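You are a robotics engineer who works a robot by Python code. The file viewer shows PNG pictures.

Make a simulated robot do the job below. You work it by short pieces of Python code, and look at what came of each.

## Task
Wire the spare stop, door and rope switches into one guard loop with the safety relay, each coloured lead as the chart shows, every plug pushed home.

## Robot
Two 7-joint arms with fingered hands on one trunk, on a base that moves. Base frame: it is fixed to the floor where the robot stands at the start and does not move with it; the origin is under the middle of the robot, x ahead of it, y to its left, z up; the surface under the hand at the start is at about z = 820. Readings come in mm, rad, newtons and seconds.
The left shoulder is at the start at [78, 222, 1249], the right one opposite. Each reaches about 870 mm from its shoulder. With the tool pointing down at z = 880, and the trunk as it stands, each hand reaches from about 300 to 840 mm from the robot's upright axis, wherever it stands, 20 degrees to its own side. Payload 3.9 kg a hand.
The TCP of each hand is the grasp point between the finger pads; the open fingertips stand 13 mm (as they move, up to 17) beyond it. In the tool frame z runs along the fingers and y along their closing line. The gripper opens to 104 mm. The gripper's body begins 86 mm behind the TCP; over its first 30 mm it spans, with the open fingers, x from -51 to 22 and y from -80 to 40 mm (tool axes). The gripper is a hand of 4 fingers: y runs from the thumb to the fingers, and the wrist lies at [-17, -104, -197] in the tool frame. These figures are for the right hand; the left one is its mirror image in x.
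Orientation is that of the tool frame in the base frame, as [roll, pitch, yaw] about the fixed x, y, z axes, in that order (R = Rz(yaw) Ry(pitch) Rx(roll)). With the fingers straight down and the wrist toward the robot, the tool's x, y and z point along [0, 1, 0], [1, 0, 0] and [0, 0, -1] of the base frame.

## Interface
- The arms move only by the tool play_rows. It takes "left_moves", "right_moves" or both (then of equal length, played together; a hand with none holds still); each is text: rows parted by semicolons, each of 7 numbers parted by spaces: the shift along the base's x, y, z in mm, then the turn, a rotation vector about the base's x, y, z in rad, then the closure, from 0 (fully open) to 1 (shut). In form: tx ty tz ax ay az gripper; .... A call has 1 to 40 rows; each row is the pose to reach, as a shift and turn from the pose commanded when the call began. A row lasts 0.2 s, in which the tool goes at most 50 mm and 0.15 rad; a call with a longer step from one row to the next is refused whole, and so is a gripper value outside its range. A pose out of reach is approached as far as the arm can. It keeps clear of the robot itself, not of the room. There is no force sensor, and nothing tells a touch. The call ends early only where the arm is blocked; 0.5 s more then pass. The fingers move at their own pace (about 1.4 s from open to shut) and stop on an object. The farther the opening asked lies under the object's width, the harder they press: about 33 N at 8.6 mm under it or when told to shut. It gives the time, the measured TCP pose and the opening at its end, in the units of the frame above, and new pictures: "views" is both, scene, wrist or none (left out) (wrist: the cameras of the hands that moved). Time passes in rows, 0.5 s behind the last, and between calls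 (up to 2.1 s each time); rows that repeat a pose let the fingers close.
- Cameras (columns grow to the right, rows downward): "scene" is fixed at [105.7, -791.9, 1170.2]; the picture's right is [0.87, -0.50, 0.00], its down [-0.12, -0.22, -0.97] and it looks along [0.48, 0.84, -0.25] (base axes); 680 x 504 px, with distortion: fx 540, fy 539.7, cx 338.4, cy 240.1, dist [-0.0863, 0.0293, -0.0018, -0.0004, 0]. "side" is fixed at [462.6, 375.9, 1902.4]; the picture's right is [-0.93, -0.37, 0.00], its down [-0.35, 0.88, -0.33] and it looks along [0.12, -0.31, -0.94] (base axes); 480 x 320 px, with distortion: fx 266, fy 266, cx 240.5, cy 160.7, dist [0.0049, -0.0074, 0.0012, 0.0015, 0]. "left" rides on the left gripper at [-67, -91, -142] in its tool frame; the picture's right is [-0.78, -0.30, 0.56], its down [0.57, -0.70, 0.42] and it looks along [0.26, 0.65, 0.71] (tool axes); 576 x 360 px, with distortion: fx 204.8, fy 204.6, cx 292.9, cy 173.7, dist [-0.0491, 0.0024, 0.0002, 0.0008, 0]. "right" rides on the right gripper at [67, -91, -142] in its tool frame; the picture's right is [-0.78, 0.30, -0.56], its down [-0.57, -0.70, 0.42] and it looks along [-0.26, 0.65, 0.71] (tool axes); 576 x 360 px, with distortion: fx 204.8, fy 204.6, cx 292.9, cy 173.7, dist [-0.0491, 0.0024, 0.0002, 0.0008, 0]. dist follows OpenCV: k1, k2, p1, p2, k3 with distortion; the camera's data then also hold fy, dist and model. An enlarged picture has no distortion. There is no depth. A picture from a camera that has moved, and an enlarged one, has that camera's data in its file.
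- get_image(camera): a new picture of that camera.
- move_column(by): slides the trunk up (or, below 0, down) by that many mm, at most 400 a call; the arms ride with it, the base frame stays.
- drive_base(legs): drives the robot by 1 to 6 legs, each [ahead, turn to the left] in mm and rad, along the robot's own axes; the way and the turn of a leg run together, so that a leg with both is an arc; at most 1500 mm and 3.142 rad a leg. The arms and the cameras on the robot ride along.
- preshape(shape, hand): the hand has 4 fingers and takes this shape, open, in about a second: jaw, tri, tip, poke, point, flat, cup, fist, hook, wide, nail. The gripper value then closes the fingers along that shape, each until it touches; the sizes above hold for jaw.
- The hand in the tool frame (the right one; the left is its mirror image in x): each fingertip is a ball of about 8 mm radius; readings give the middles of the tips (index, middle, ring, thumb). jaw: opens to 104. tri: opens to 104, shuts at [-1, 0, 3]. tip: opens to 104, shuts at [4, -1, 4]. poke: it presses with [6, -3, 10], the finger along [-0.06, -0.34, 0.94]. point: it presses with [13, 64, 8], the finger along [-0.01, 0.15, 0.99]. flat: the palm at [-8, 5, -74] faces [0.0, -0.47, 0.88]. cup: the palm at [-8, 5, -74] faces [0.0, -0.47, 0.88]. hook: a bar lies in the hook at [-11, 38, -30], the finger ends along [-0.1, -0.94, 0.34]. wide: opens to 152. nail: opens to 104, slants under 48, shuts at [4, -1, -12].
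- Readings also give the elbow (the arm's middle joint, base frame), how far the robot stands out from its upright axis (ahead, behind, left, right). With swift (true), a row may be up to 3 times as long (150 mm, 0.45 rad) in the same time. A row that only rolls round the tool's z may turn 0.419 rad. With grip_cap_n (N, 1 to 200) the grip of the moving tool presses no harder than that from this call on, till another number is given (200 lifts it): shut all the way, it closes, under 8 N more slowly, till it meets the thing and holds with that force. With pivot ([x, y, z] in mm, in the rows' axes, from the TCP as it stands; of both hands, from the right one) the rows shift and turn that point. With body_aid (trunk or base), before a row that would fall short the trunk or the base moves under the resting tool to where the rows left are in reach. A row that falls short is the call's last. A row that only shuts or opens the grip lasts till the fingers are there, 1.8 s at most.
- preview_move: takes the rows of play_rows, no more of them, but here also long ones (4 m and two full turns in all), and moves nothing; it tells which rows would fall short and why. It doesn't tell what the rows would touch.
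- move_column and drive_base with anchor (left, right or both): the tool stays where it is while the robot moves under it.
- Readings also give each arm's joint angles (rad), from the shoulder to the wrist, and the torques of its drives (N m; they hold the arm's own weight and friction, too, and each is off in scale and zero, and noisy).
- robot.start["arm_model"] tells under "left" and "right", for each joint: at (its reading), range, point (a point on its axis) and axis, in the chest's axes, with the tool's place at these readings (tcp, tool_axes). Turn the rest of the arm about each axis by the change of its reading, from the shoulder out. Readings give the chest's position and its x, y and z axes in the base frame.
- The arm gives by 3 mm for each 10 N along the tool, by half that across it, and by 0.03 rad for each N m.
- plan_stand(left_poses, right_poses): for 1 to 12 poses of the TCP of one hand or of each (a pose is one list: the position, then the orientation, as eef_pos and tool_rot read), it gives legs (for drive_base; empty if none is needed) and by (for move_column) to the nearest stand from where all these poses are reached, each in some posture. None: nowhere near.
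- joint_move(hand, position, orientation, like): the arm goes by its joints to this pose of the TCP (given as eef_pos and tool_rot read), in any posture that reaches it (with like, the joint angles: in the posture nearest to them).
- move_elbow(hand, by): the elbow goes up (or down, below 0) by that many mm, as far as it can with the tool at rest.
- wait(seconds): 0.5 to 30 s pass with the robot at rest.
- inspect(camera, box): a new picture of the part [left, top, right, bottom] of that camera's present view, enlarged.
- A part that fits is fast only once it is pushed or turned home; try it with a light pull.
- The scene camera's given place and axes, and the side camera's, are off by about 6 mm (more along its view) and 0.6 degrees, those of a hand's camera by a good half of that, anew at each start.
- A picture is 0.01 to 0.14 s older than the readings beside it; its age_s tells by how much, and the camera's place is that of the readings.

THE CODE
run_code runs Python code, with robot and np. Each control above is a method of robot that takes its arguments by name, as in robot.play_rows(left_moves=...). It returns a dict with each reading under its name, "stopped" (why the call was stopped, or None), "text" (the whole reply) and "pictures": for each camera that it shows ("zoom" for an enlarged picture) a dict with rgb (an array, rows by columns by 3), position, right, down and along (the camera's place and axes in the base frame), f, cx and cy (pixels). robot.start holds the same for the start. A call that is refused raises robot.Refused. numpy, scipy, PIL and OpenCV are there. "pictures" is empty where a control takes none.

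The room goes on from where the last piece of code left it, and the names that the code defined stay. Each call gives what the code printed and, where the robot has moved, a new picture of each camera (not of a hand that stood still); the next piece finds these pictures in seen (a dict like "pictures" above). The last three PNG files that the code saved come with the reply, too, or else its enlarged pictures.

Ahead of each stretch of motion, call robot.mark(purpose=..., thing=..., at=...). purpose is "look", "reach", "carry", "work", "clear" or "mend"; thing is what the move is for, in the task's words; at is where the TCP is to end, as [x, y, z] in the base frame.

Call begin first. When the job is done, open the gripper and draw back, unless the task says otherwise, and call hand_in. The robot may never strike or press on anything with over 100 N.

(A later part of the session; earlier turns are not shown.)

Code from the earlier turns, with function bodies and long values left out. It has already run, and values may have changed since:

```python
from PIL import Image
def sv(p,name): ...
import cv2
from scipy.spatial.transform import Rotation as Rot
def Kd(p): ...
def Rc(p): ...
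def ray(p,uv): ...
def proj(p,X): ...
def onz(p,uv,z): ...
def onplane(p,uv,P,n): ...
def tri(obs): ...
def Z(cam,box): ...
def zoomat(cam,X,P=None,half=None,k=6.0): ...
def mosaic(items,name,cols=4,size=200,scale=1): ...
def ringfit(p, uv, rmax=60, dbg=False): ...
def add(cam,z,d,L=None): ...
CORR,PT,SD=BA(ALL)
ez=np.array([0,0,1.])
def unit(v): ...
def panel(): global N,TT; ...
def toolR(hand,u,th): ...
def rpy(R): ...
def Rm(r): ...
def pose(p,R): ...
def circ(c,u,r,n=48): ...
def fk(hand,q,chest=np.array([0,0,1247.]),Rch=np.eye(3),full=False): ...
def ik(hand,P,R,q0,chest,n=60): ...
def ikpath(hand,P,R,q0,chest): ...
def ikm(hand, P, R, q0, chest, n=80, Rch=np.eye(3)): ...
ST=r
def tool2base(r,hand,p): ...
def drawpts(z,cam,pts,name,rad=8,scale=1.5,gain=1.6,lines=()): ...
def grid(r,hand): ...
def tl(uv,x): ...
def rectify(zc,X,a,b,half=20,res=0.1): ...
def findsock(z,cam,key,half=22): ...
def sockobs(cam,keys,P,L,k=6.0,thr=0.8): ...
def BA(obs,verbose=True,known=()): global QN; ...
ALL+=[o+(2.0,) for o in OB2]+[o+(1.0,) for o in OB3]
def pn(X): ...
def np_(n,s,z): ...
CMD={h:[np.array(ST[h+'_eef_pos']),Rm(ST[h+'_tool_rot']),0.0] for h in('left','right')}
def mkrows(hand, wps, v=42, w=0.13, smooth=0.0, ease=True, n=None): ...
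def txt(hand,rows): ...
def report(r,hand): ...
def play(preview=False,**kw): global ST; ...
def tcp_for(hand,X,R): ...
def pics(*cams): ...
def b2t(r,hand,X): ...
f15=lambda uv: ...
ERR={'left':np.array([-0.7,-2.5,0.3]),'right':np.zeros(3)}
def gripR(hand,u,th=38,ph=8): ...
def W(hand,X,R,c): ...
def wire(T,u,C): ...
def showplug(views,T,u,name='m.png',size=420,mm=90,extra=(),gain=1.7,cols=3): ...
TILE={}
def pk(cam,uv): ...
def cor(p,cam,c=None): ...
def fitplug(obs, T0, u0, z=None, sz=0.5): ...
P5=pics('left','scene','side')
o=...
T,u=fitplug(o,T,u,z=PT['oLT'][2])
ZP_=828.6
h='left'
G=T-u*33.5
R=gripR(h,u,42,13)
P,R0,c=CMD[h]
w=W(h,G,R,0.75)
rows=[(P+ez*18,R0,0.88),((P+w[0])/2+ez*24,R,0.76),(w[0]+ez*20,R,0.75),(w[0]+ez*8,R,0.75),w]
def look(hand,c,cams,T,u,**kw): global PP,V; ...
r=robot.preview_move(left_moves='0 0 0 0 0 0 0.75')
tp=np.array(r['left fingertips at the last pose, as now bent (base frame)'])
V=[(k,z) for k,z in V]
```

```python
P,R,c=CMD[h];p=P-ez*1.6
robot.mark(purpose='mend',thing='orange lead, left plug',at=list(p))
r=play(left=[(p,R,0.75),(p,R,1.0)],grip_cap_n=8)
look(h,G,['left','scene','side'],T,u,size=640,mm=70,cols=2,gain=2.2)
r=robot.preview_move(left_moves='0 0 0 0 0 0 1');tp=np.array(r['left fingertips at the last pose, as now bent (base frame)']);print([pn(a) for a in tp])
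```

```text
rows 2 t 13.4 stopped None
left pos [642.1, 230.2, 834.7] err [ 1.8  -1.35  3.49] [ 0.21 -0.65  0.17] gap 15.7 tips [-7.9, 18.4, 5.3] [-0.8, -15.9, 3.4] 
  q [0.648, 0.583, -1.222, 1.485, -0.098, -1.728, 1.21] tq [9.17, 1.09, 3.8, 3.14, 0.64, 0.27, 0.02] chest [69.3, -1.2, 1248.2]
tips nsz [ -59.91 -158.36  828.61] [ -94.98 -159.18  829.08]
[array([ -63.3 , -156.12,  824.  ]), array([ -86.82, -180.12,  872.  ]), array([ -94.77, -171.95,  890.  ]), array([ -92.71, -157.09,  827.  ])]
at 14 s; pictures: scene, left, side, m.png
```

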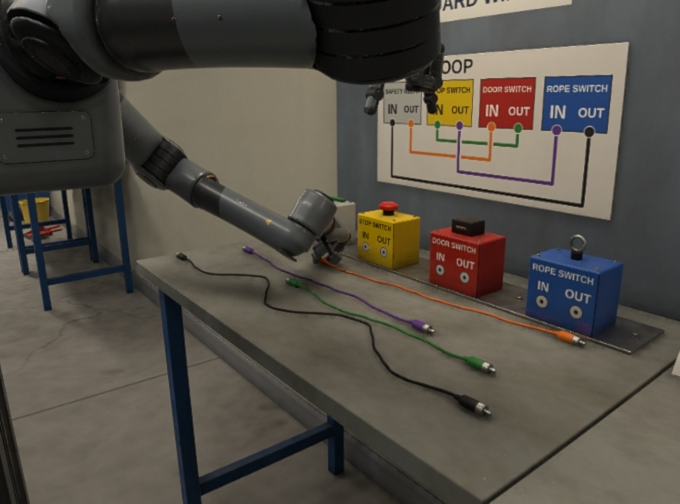

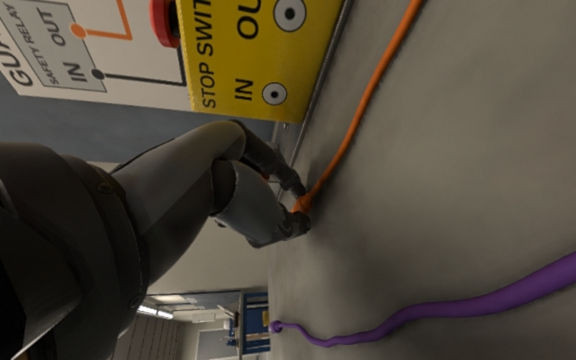

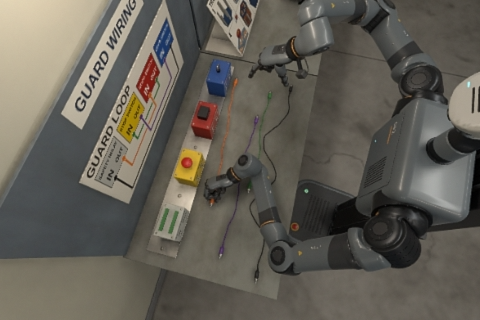

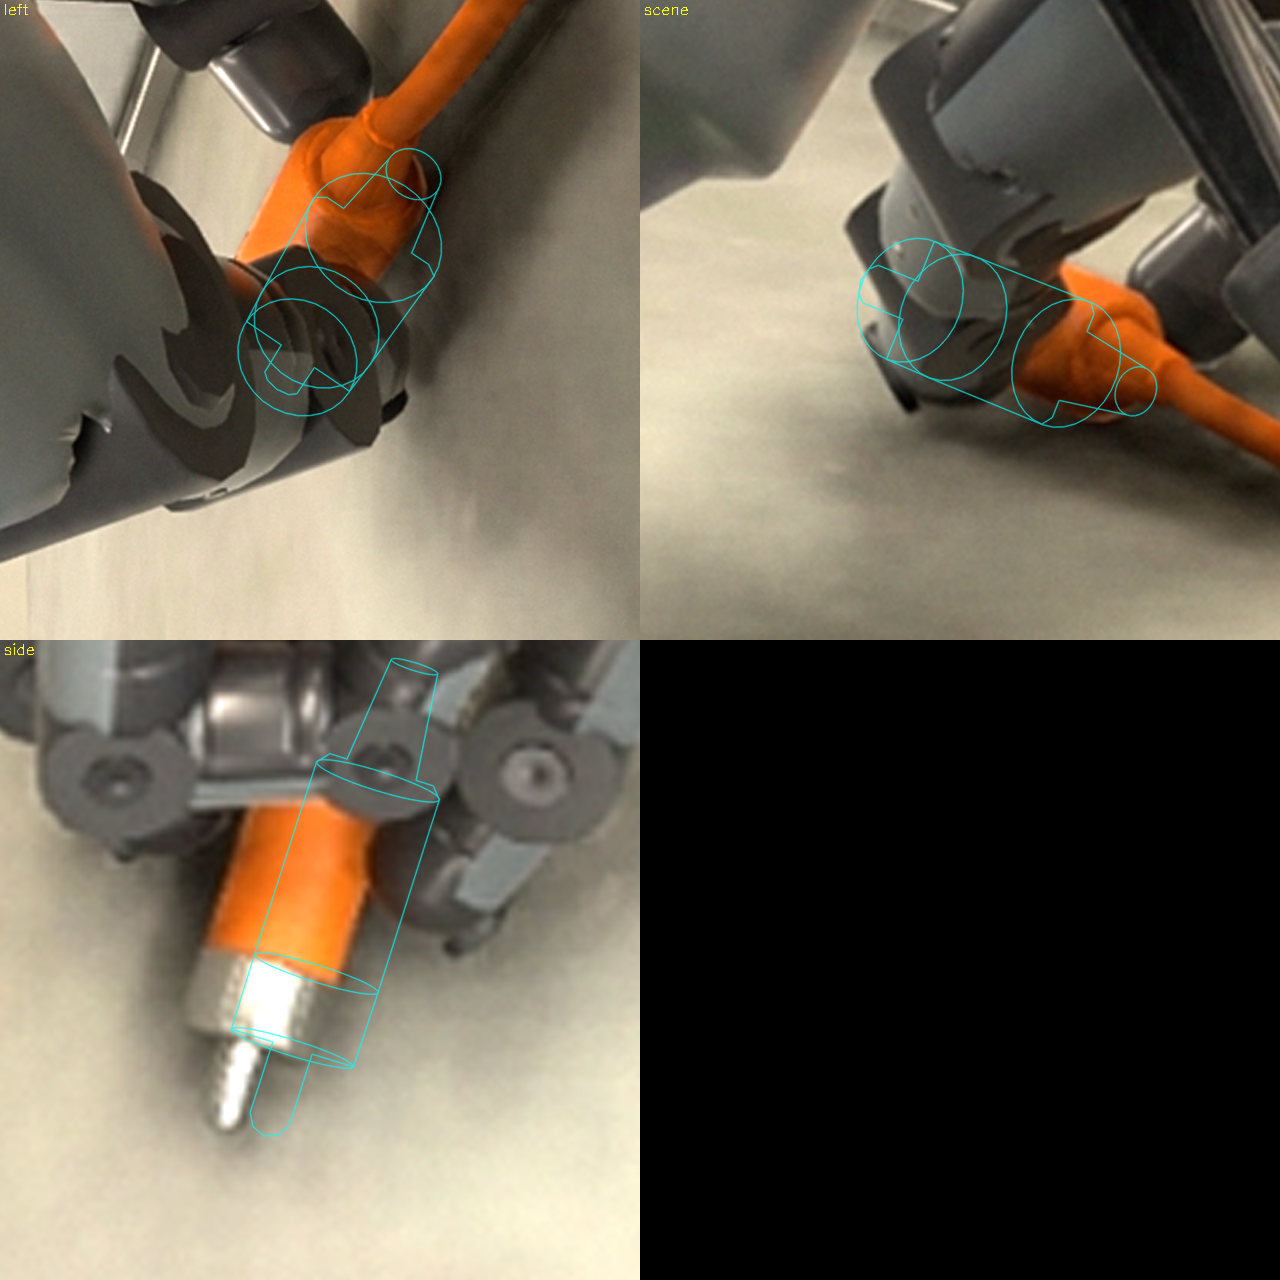

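```python
T1=T+N*4.6;u1=unit(u+N*0.01)
HT=b2t(ST,h,T1);HU=u1@Rm(ST[h+'_tool_rot']);print(HT,HU)
def aimR(R,hu,target):
    a=R@hu;ax=np.cross(a,target);ang=np.arctan2(np.linalg.norm(ax),a@target)
    return Rot.from_rotvec(unit(ax)*ang).as_matrix()@R
def Wt(hand,tip,R,c=1.0): return (np.array(tip)-R@HT-ERR[hand],R,c)
P,R,c=CMD[h];ERR['left']=np.array([1.0,0,0.5])
Rf=aimR(gripR(h,N,42,13),HU,N)
Rmid=aimR(gripR(h,unit(N+TT*1.2),42,13),HU,unit(N+TT*1.2))
lift=[(P+ez*8,R,1.0),(P+ez*18,R,1.0)]
sv_=CMD[h];CMD[h]=list(lift[-1])
rows=lift+mkrows(h,[Wt(h,np_(-75,-75,868),Rmid),Wt(h,PT['RO']-N*20,Rf)],smooth=1.5);CMD[h]=sv_
play(preview=True,left=rows)
robot.mark(purpose='carry',thing='orange lead, left plug to safety relay OUT',at=list(rows[-1][0]))
r=play(left=rows)
def held(hand): return tool2base(ST,hand,HT)[0],Rm(ST[hand+'_tool_rot'])@HU
T,u=held(h);look(h,T-u*10,['left','scene','side','right'],T,u,size=560,mm=100,cols=2,gain=2.0)
```

```text
[20.03  8.73 27.72] [0.72 0.18 0.67]
16 rows every row is in reach
left fingertips at the last pose, as now bent (base frame): [[656.0, 318.0, 860.0], [629.0, 337.0, 908.0], [635.0, 346.0, 925.0], [651.0, 348.0, 863.0]]
rows 16 t 17.5 stopped None
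left pos [652.9, 335.5, 866.0] err [ 0.99  0.32 -0.85] [-0.11  0.13  0.45] gap 8.7 tips [-8.1, 11.7, 4.5] [0.7, -12.0, 1.6] 
  q [0.005, 0.988, -0.333, 1.48, -1.105, 0.478, 1.033] tq [9.95, 10.67, 7.96, 4.87, 0.74, -0.28, 0.07] chest [70.0, 0.6, 1247.2]
tips nsz [-55.16 -69.11 859.15] [-55.23 -44.03 863.44]
at 18 s; pictures: scene, left, side, m.png
```

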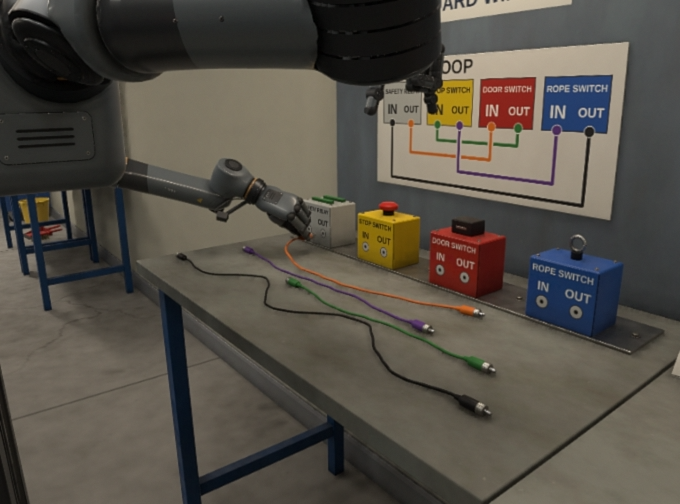

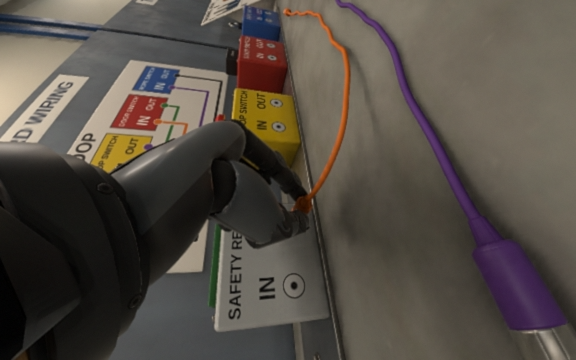

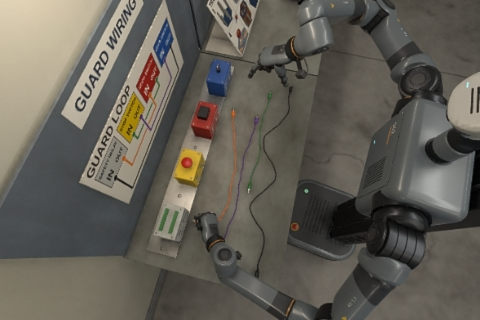

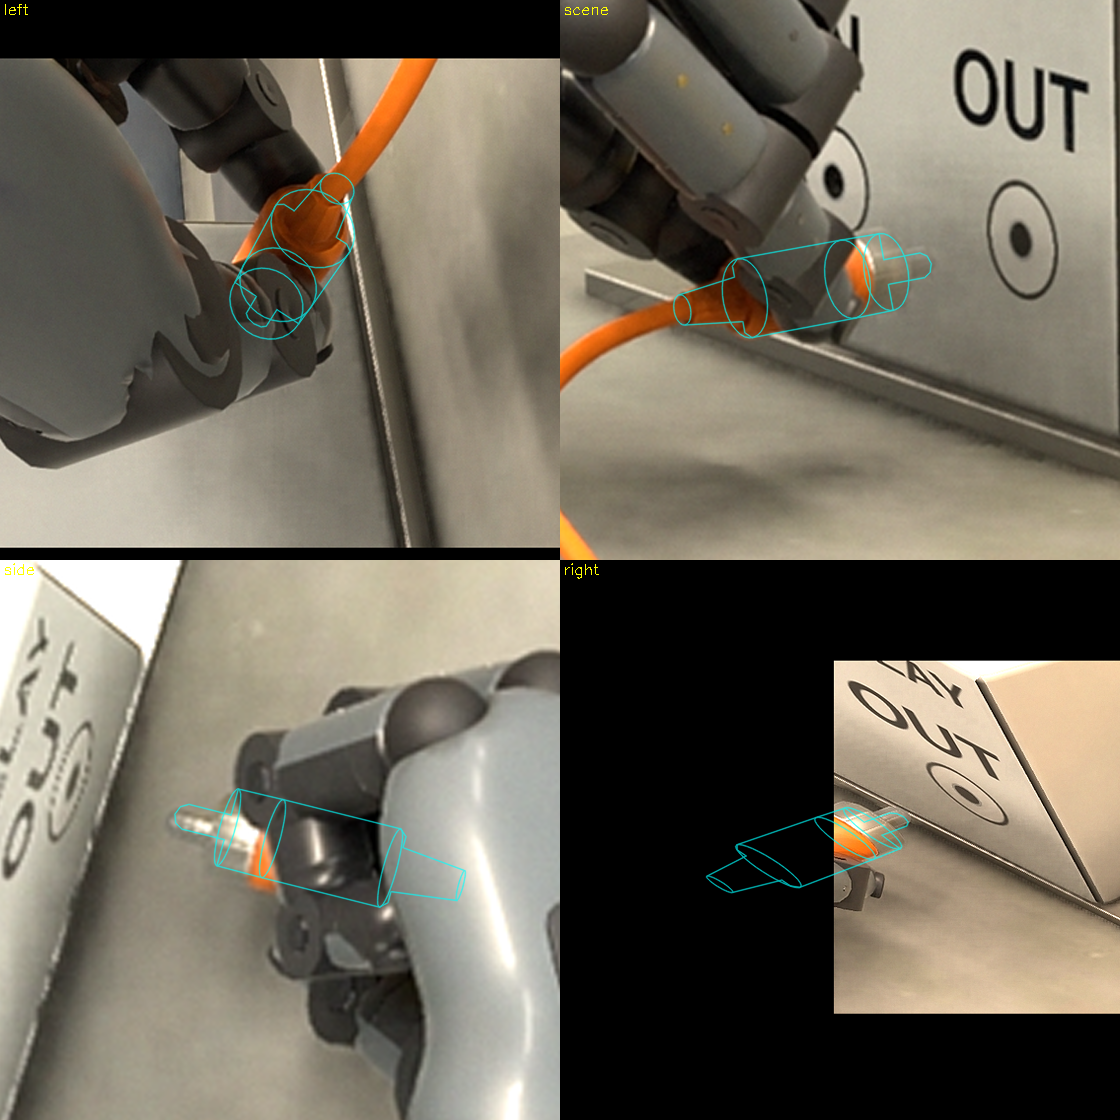

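```python
it=sockobs('left',['RI','SI','SO'],PP,ALL,k=4)+sockobs('side',['RI','RO','SI','SO'],PP,ALL,thr=0.6)
BA(ALL)
o=[pk('scene',(920,263))+(51.75,),pk('side',(183,823))+(51.75,),pk('right',(899,821))+(51.75,),pk('left',(332,187))+(0,),pk('scene',(697,306))+(0,)]
Vd=dict(V)
o=[(cor(Vd[k],k),a[1],a[2]) for k,a in zip(['scene','side','right','left','scene'],o)]
T,u=fitplug(o,T,u);print(pn(T)-pn(PT['RO']),u@TT,u[2])
def sockx(k): return [circ(PT[k],N,3.3),circ(PT[k],N,10),np.array([PT[k],PT[k]-N*25])]
showplug(V,T,u,size=560,mm=100,cols=2,gain=2.0,extra=sockx('RO'))
```

```text
left RI 0.95 [ 2.49 -0.84]
left SI 0.97 [ 3.79 -1.48]
left SO 0.97 [ 4.23 -1.7 ]
side RI 0.75 [0.36 1.9 ]
side RO 0.72 [0.46 1.12]
side SI 0.79 [0.84 0.5 ]
side SO 0.75 [ 0.65 -0.38]
rms 0.38740342836355207
scene [-0.31 -3.56 -3.01] [ 0.05 -0.18  0.37] sd [2.26 1.85 3.02] [0.08 0.1  0.1 ]
side [0.5  1.24 2.92] [-0.27 -0.1   0.08] sd [2.71 2.3  2.4 ] [0.11 0.14 0.12]
left [-2.11  4.25 -3.89] [ 0.12 -0.15  0.01] sd [0.93 0.88 0.88] [0.11 0.07 0.08]
right [-1.45  1.42  9.9 ] [-0.14 -0.17 -0.07] sd [1.42 1.44 1.37] [0.14 0.1  0.1 ]
RI [697.68 397.61 861.11] [0.77 0.63 0.93]
SO [735.87 120.95 861.12] [0.71 0.77 0.92]
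PO [ 795.91 -313.87  861.11] [1.19 1.59 0.93]
fit res mm [1.14, 0.91, 1.11, 1.07, 1.81]
[-18.33   2.24  -2.69] 0.023605173293292724 -0.020275502692562865
at 18 s; pictures: m.png
```

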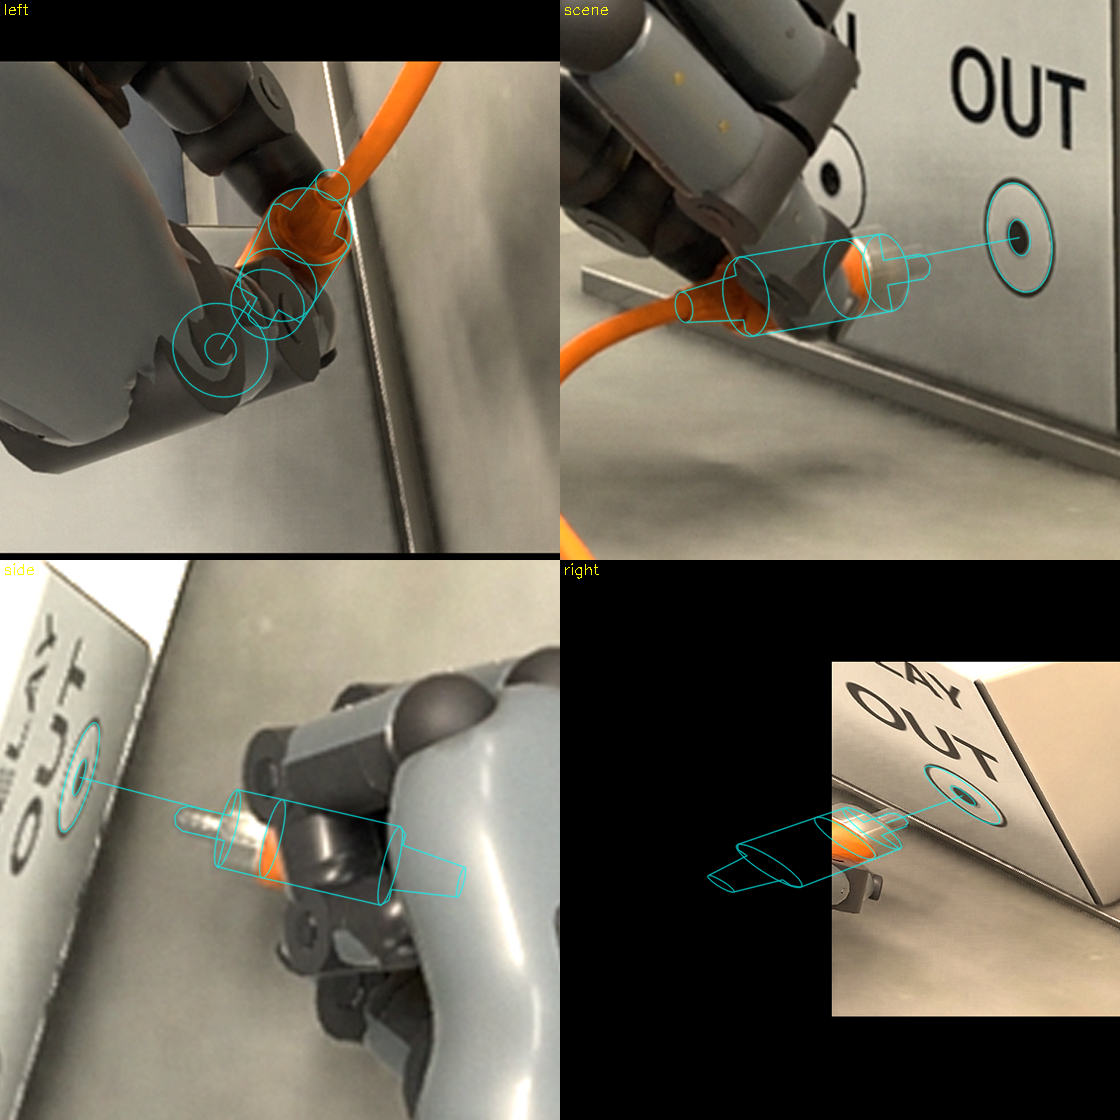

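```python
def showplug(views,T,u,name='m.png',size=420,mm=90,extra=(),gain=1.7,cols=3,back=20,alpha=0.7,ticks=False):
    tiles=[]
    for cam,z in views:
        zc=cor(z,cam);cen=T-unit(u)*(back[cam] if isinstance(back,dict) else back);uv=proj(zc,cen)[0]
        sc=size/np.linalg.norm(proj(zc,cen+unit(np.cross(cen-zc['position'],zc['down']))*1.0)[0]-uv)/mm
        M=np.array([[sc,0,size/2-uv[0]*sc],[0,sc,size/2-uv[1]*sc]])
        t=cv2.warpAffine(np.clip(np.asarray(z['rgb'])*gain,0,255).astype(np.uint8),M,(size,size),flags=cv2.INTER_CUBIC)
        o=t.copy()
        for L in wire(T,u,zc['position'])+list(extra):
            q=proj(zc,L)*sc+M[:,2];cv2.polylines(o,[np.round(q*8).astype(np.int32)],False,(0,255,255),1,cv2.LINE_AA,3)
        t=cv2.addWeighted(o,alpha,t,1-alpha,0);cv2.putText(t,cam,(3,14),0,0.5,(255,255,0),1);tiles.append(t);TILE[cam]=(zc,sc,M[:,2].copy(),(len(tiles)-1)%cols*size,(len(tiles)-1)//cols*size)
    while len(tiles)>cols and len(tiles)%cols: tiles.append(np.zeros_like(tiles[0]))
    Image.fromarray(np.vstack([np.hstack(tiles[i:i+cols]) for i in range(0,len(tiles),cols)])).save(name)
showplug(V,T,u,size=560,mm=50,cols=2,gain=1.7,extra=sockx('RO'),back=dict(left=40,scene=0,side=0,right=0),alpha=0.45)
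```

```text
at 18 s; pictures: m.png
```

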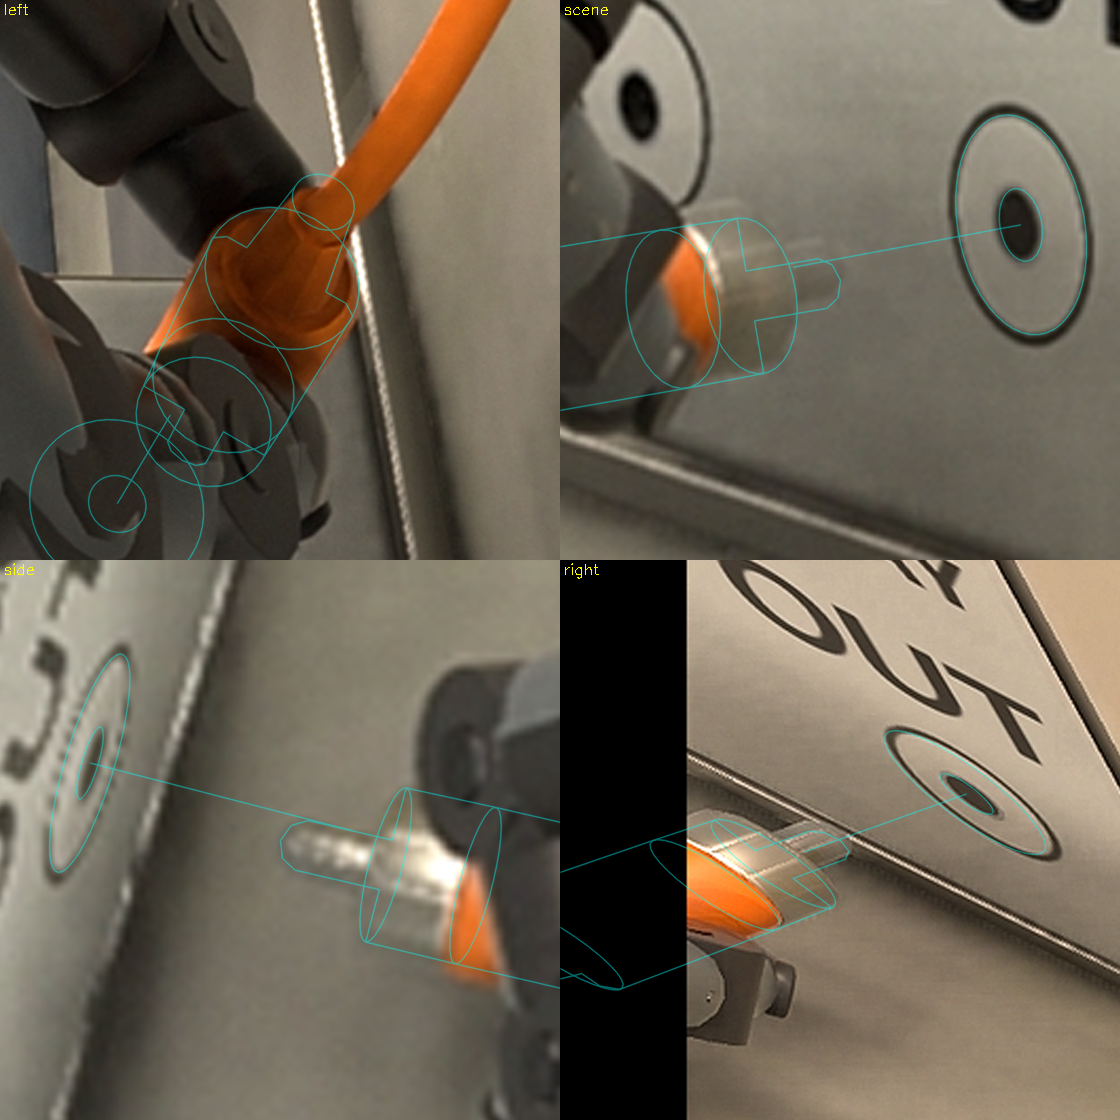

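```python
PROF=[(0.5,2.7),(12,4.2),(12,6.3),(13.3,7.5),(35.5,7.5),(44,7.5),(44,2.5),(51.5,2.5),(53.3,1.75),(54,0.0)]
def nudge(hand,dn,ds,dz,c=None,n=1,rot=None,about=None):
    P,R,c0=CMD[hand];d=N*dn+TT*ds+ez*dz;out=[]
    for i in range(1,n+1):
        Q=np.eye(3) if rot is None else Rot.from_rotvec(np.array(rot)*i/n).as_matrix()
        p=P if about is None else about+Q@(P-about)
        out.append((p+d*i/n,Q@R,c0 if c is None else c))
    return out
rows=nudge(h,15,-2.3,1.7,n=2)
robot.mark(purpose='carry',thing='orange lead, left plug to safety relay OUT',at=list(rows[-1][0]))
r=play(left=rows)
T=PT['RO']-N*3.3;u=N
bk=dict(left=40,scene=5,side=5,right=5)
look(h,T-u*10,['left','scene','side','right'],T,u,size=560,mm=50,cols=2,gain=1.7,extra=sockx('RO'),back=bk,alpha=0.4)
```

```text
rows 2 t 18.4 stopped None
left pos [668.5, 333.8, 867.9] err [ 1.41 -1.15 -0.65] [-0.11  0.13 -0.01] gap 7.3 tips [-8.0, 13.7, 5.3] [0.0, -11.8, 2.7] 
  q [0.065, 0.974, -0.358, 1.428, -1.103, 0.499, 1.03] tq [10.15, 9.98, 8.39, 4.59, 0.86, -0.26, -0.01] chest [70.5, 0.5, 1247.2]
tips nsz [-37.36 -74.38 860.83] [-37.94 -47.73 864.1 ]
at 18 s; pictures: scene, left, side, m.png
```

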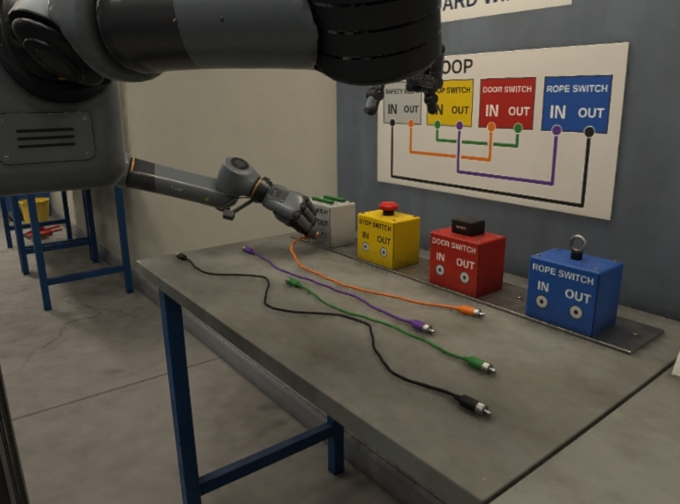

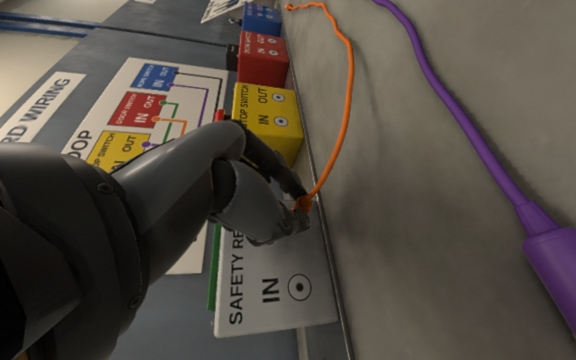

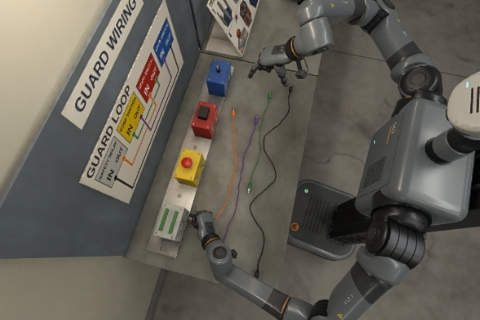

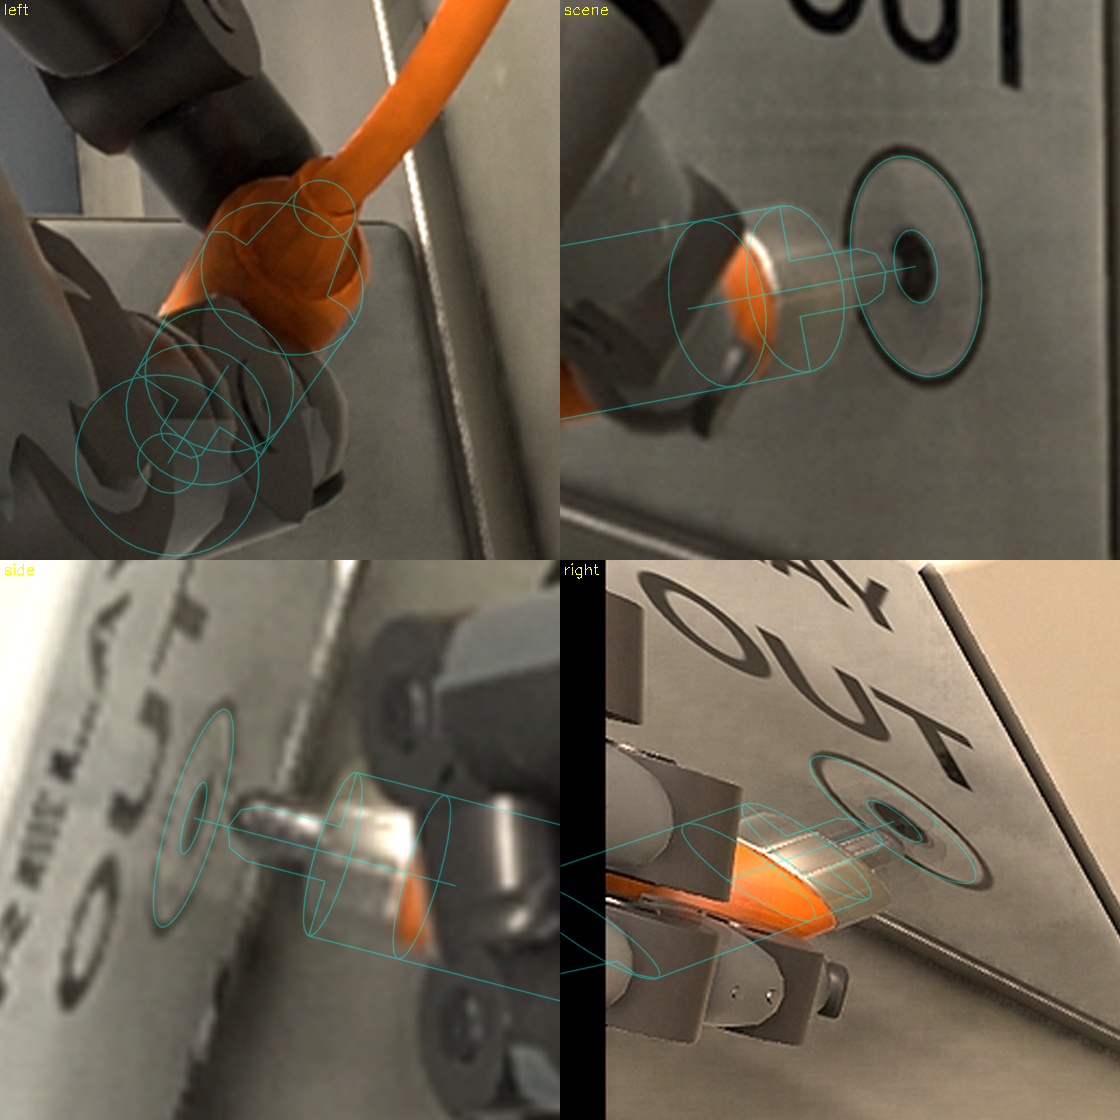

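```python
P,R,c=CMD[h]
rows=[(P+TT*1.1+N*a,R,1.0) for a in (1.0,5,9,13,16.5)]
robot.mark(purpose='work',thing='orange lead, left plug into safety relay OUT',at=list(rows[-1][0]))
r=play(left=rows)
T=PT['RO']+N*10;u=N
bk=dict(left=40,scene=20,side=20,right=20)
look(h,T-u*20,['left','scene','side','right'],T,u,size=560,mm=60,cols=2,gain=1.7,extra=sockx('RO'),back=bk,alpha=0.4)
```

```text
rows 5 t 19.8 stopped None
left pos [679.8, 336.0, 869.2] err [-3.48 -2.3   0.65] [-0.22  0.27 -0.17] gap 5.6 tips [-8.2, 11.5, 4.1] [-0.4, -11.1, 1.8] 
  q [0.117, 0.958, -0.374, 1.368, -1.098, 0.525, 1.023] tq [14.04, 11.17, 10.22, 3.37, 0.97, -1.49, -0.2] chest [70.1, -0.4, 1246.5]
tips nsz [-27.26 -71.67 862.58] [-27.19 -47.88 865.89]
at 20 s; pictures: scene, left, side, m.png
```

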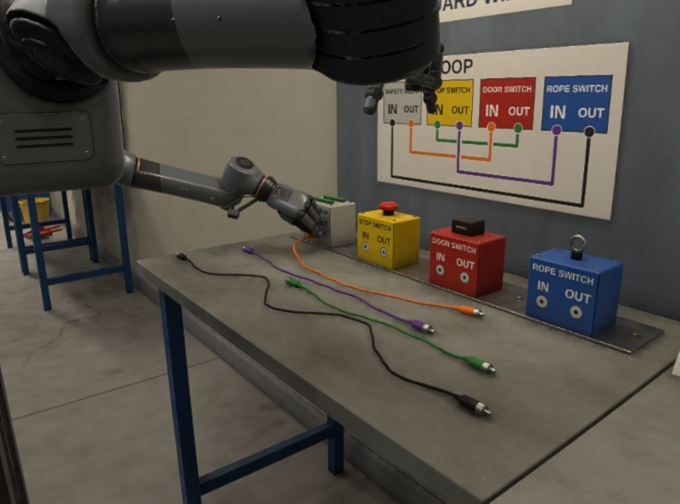

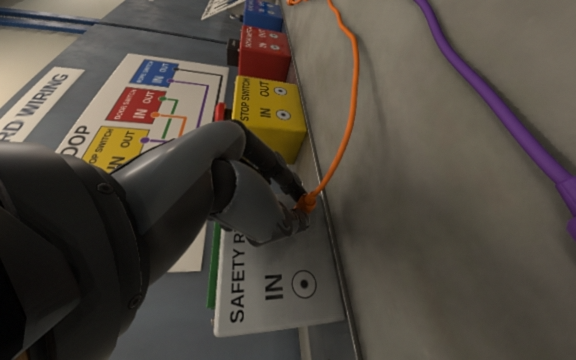

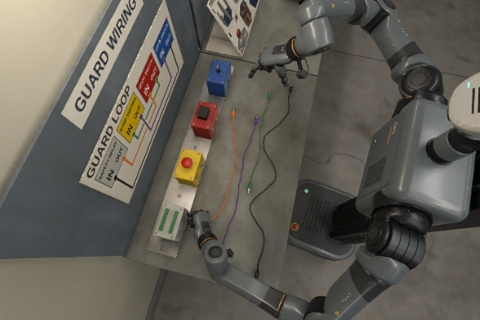

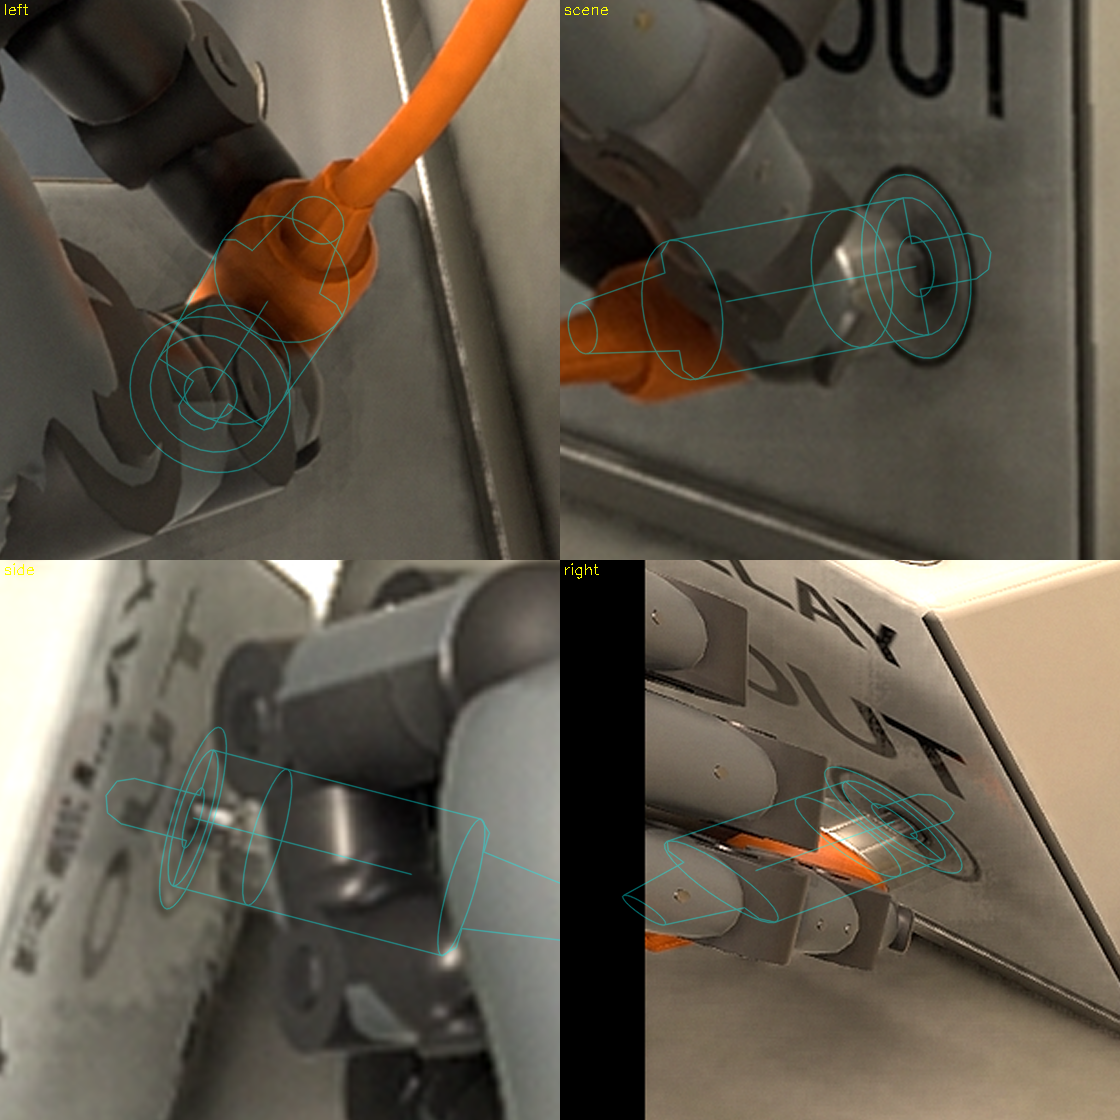

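```python
def force(hand,r,tq0):
    q=np.array(r[hand+'_joint angles']);p,R,pts,axs=fk(hand,q,np.array(r['chest position']),full=True)
    J=np.cross(axs,p-pts)/1000;dt=np.array(r[hand+'_joint torques'])-np.array(tq0)
    w=np.array([1,1,1,1,3,3,3.]);F=np.linalg.lstsq(J*w[:,None],dt*w,rcond=None)[0]
    return np.array([F@N,F@TT,F[2]])
print('force by hand n,s,z',force(h,ST,[10.15,9.98,8.39,4.59,0.86,-0.26,-0.01]))
it=sockobs('left',['RI','SI','SO'],PP,ALL,k=4);BA(ALL,False)
Vd=dict(V)
def pkc(cam,uv,s): return (cor(Vd[cam],cam),pk(cam,uv)[1],s)
o=[pkc('left',(349,184),0.5),pkc('left',(323,232),12),pkc('scene',(640,331),13.3),pkc('side',(238,838),44),(cor(Vd['scene'],'scene'),proj(cor(Vd['scene'],'scene'),PT['RO'])[0],49),(cor(Vd['side'],'side'),proj(cor(Vd['side'],'side'),PT['RO'])[0],49)]
T,u=fitplug(o,T,u);print(pn(T)-pn(PT['RO']),np.degrees(u@TT),np.degrees(u[2]))
showplug(V,T,u,size=560,mm=70,cols=2,gain=2.0,extra=sockx('RO'),back=dict(left=40,scene=25,side=20,right=20),alpha=0.4)
```

```text
force by hand n,s,z [ 8.21  0.44 -0.19]
left RI 0.96 [ 0.79 -0.14]
left SI 0.97 [ 1.52 -0.17]
left SO 0.97 [ 1.82 -0.22]
fit res mm [0.48, 1.13, 0.44, 0.66, 0.42, 0.44]
[4.71 0.38 0.1 ] 0.8561705661514292 2.701100548894749
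at 20 s; pictures: m.png
```

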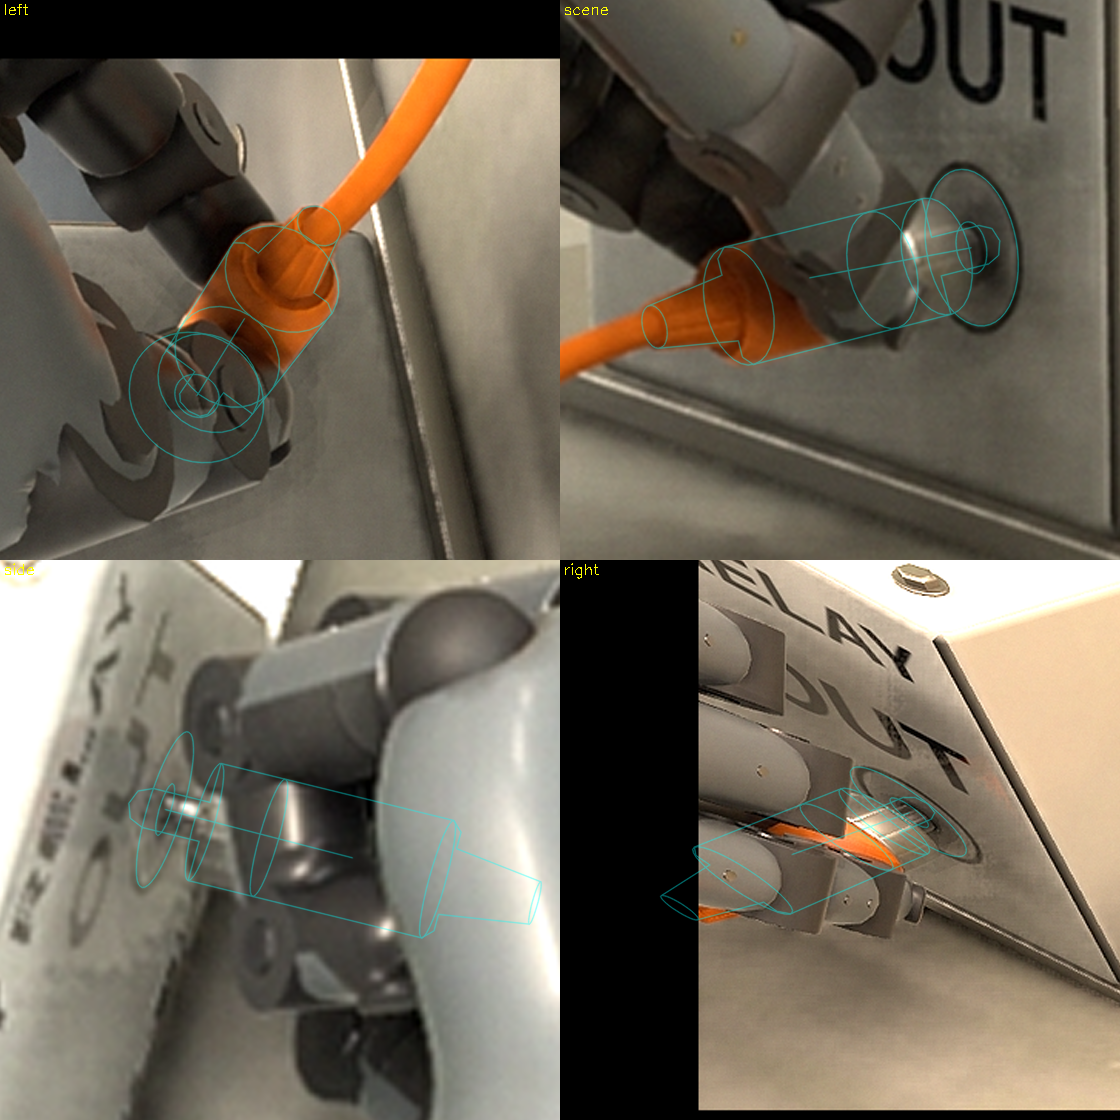

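```python
TQ0=[10.15,9.98,8.39,4.59,0.86,-0.26,-0.01]
P,R,c=CMD[h]
rows=[(P+ez*0.7+N*a,R,1.0) for a in (0.5,2.5,5,7.5)]
robot.mark(purpose='work',thing='orange lead, left plug into safety relay OUT',at=list(rows[-1][0]))
r=play(left=rows,grip_cap_n=14)
print('force',force(h,ST,TQ0))
T=PT['RO']+N*10;u=N
look(h,T-u*20,['left','scene','side','right'],T,u,size=560,mm=70,cols=2,gain=2.0,extra=sockx('RO'),back=dict(left=40,scene=25,side=20,right=20),alpha=0.4)
```

```text
rows 4 t 20.9 stopped None
left pos [686.4, 338.5, 870.0] err [-4.31 -0.82  0.75] [-0.16  0.43 -0.17] gap 6.8 tips [-7.5, 10.5, 5.1] [1.0, -8.2, 1.5] 
  q [0.14, 0.955, -0.384, 1.347, -1.098, 0.531, 1.025] tq [14.75, 11.24, 10.52, 4.09, 0.98, -1.98, -0.25] chest [70.1, -0.2, 1246.5]
force [10.88 -0.12 -0.44]
tips nsz [-19.07 -68.9  862.92] [-18.65 -48.76 868.29]
at 21 s; pictures: scene, left, side, m.png
```

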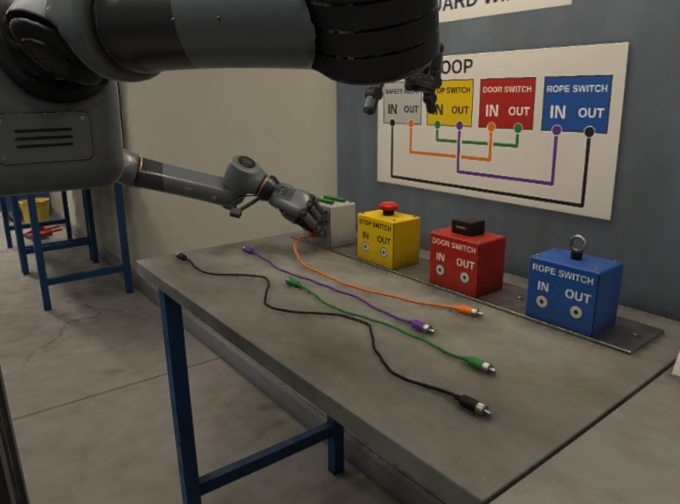

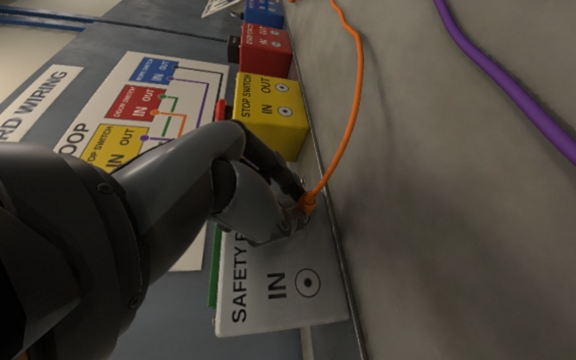

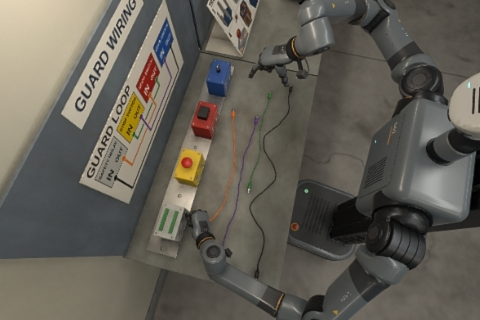

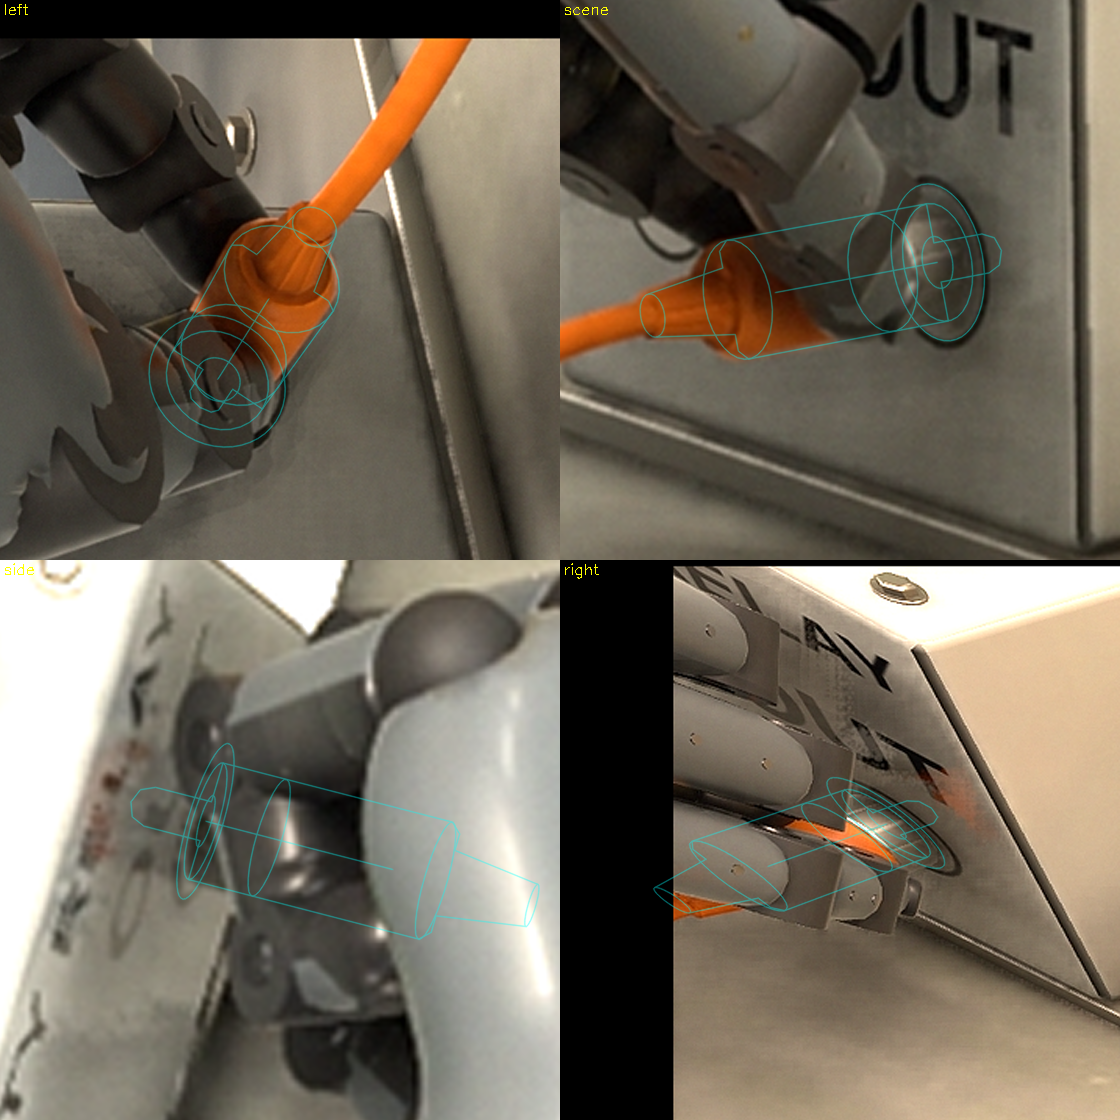

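```python
Vold=dict(V)
rows=nudge(h,3.0,0,-0.7,n=2)
robot.mark(purpose='work',thing='orange lead, left plug into safety relay OUT',at=list(rows[-1][0]))
r=play(left=rows)
print('force',force(h,ST,TQ0))
look(h,T-u*20,['left','scene','side','right'],T,u,size=560,mm=70,cols=2,gain=2.0,extra=sockx('RO'),back=dict(left=40,scene=25,side=20,right=20),alpha=0.4)
Vd=dict(V)
showplug([('scene',Vold['scene']),('scene',Vd['scene']),('right',Vold['right']),('right',Vd['right'])],T,u,size=560,mm=60,cols=2,gain=2.0,back=25,alpha=0.4)
```

```text
rows 2 t 21.7 stopped None
left pos [687.2, 336.4, 869.0] err [-6.48 -3.33  0.45] [-0.16  0.43 -0.17] gap 6.8 tips [-7.5, 10.5, 5.1] [1.0, -8.2, 1.5] 
  q [0.147, 0.953, -0.386, 1.339, -1.096, 0.536, 1.023] tq [15.96, 11.15, 10.83, 3.34, 0.95, -2.36, -0.34] chest [68.6, -0.2, 1247.5]
force [14.63 -0.56 -1.77]
tips nsz [-18.56 -71.09 861.92] [-18.15 -50.95 867.29]
at 22 s; pictures: scene, side, m.png
```

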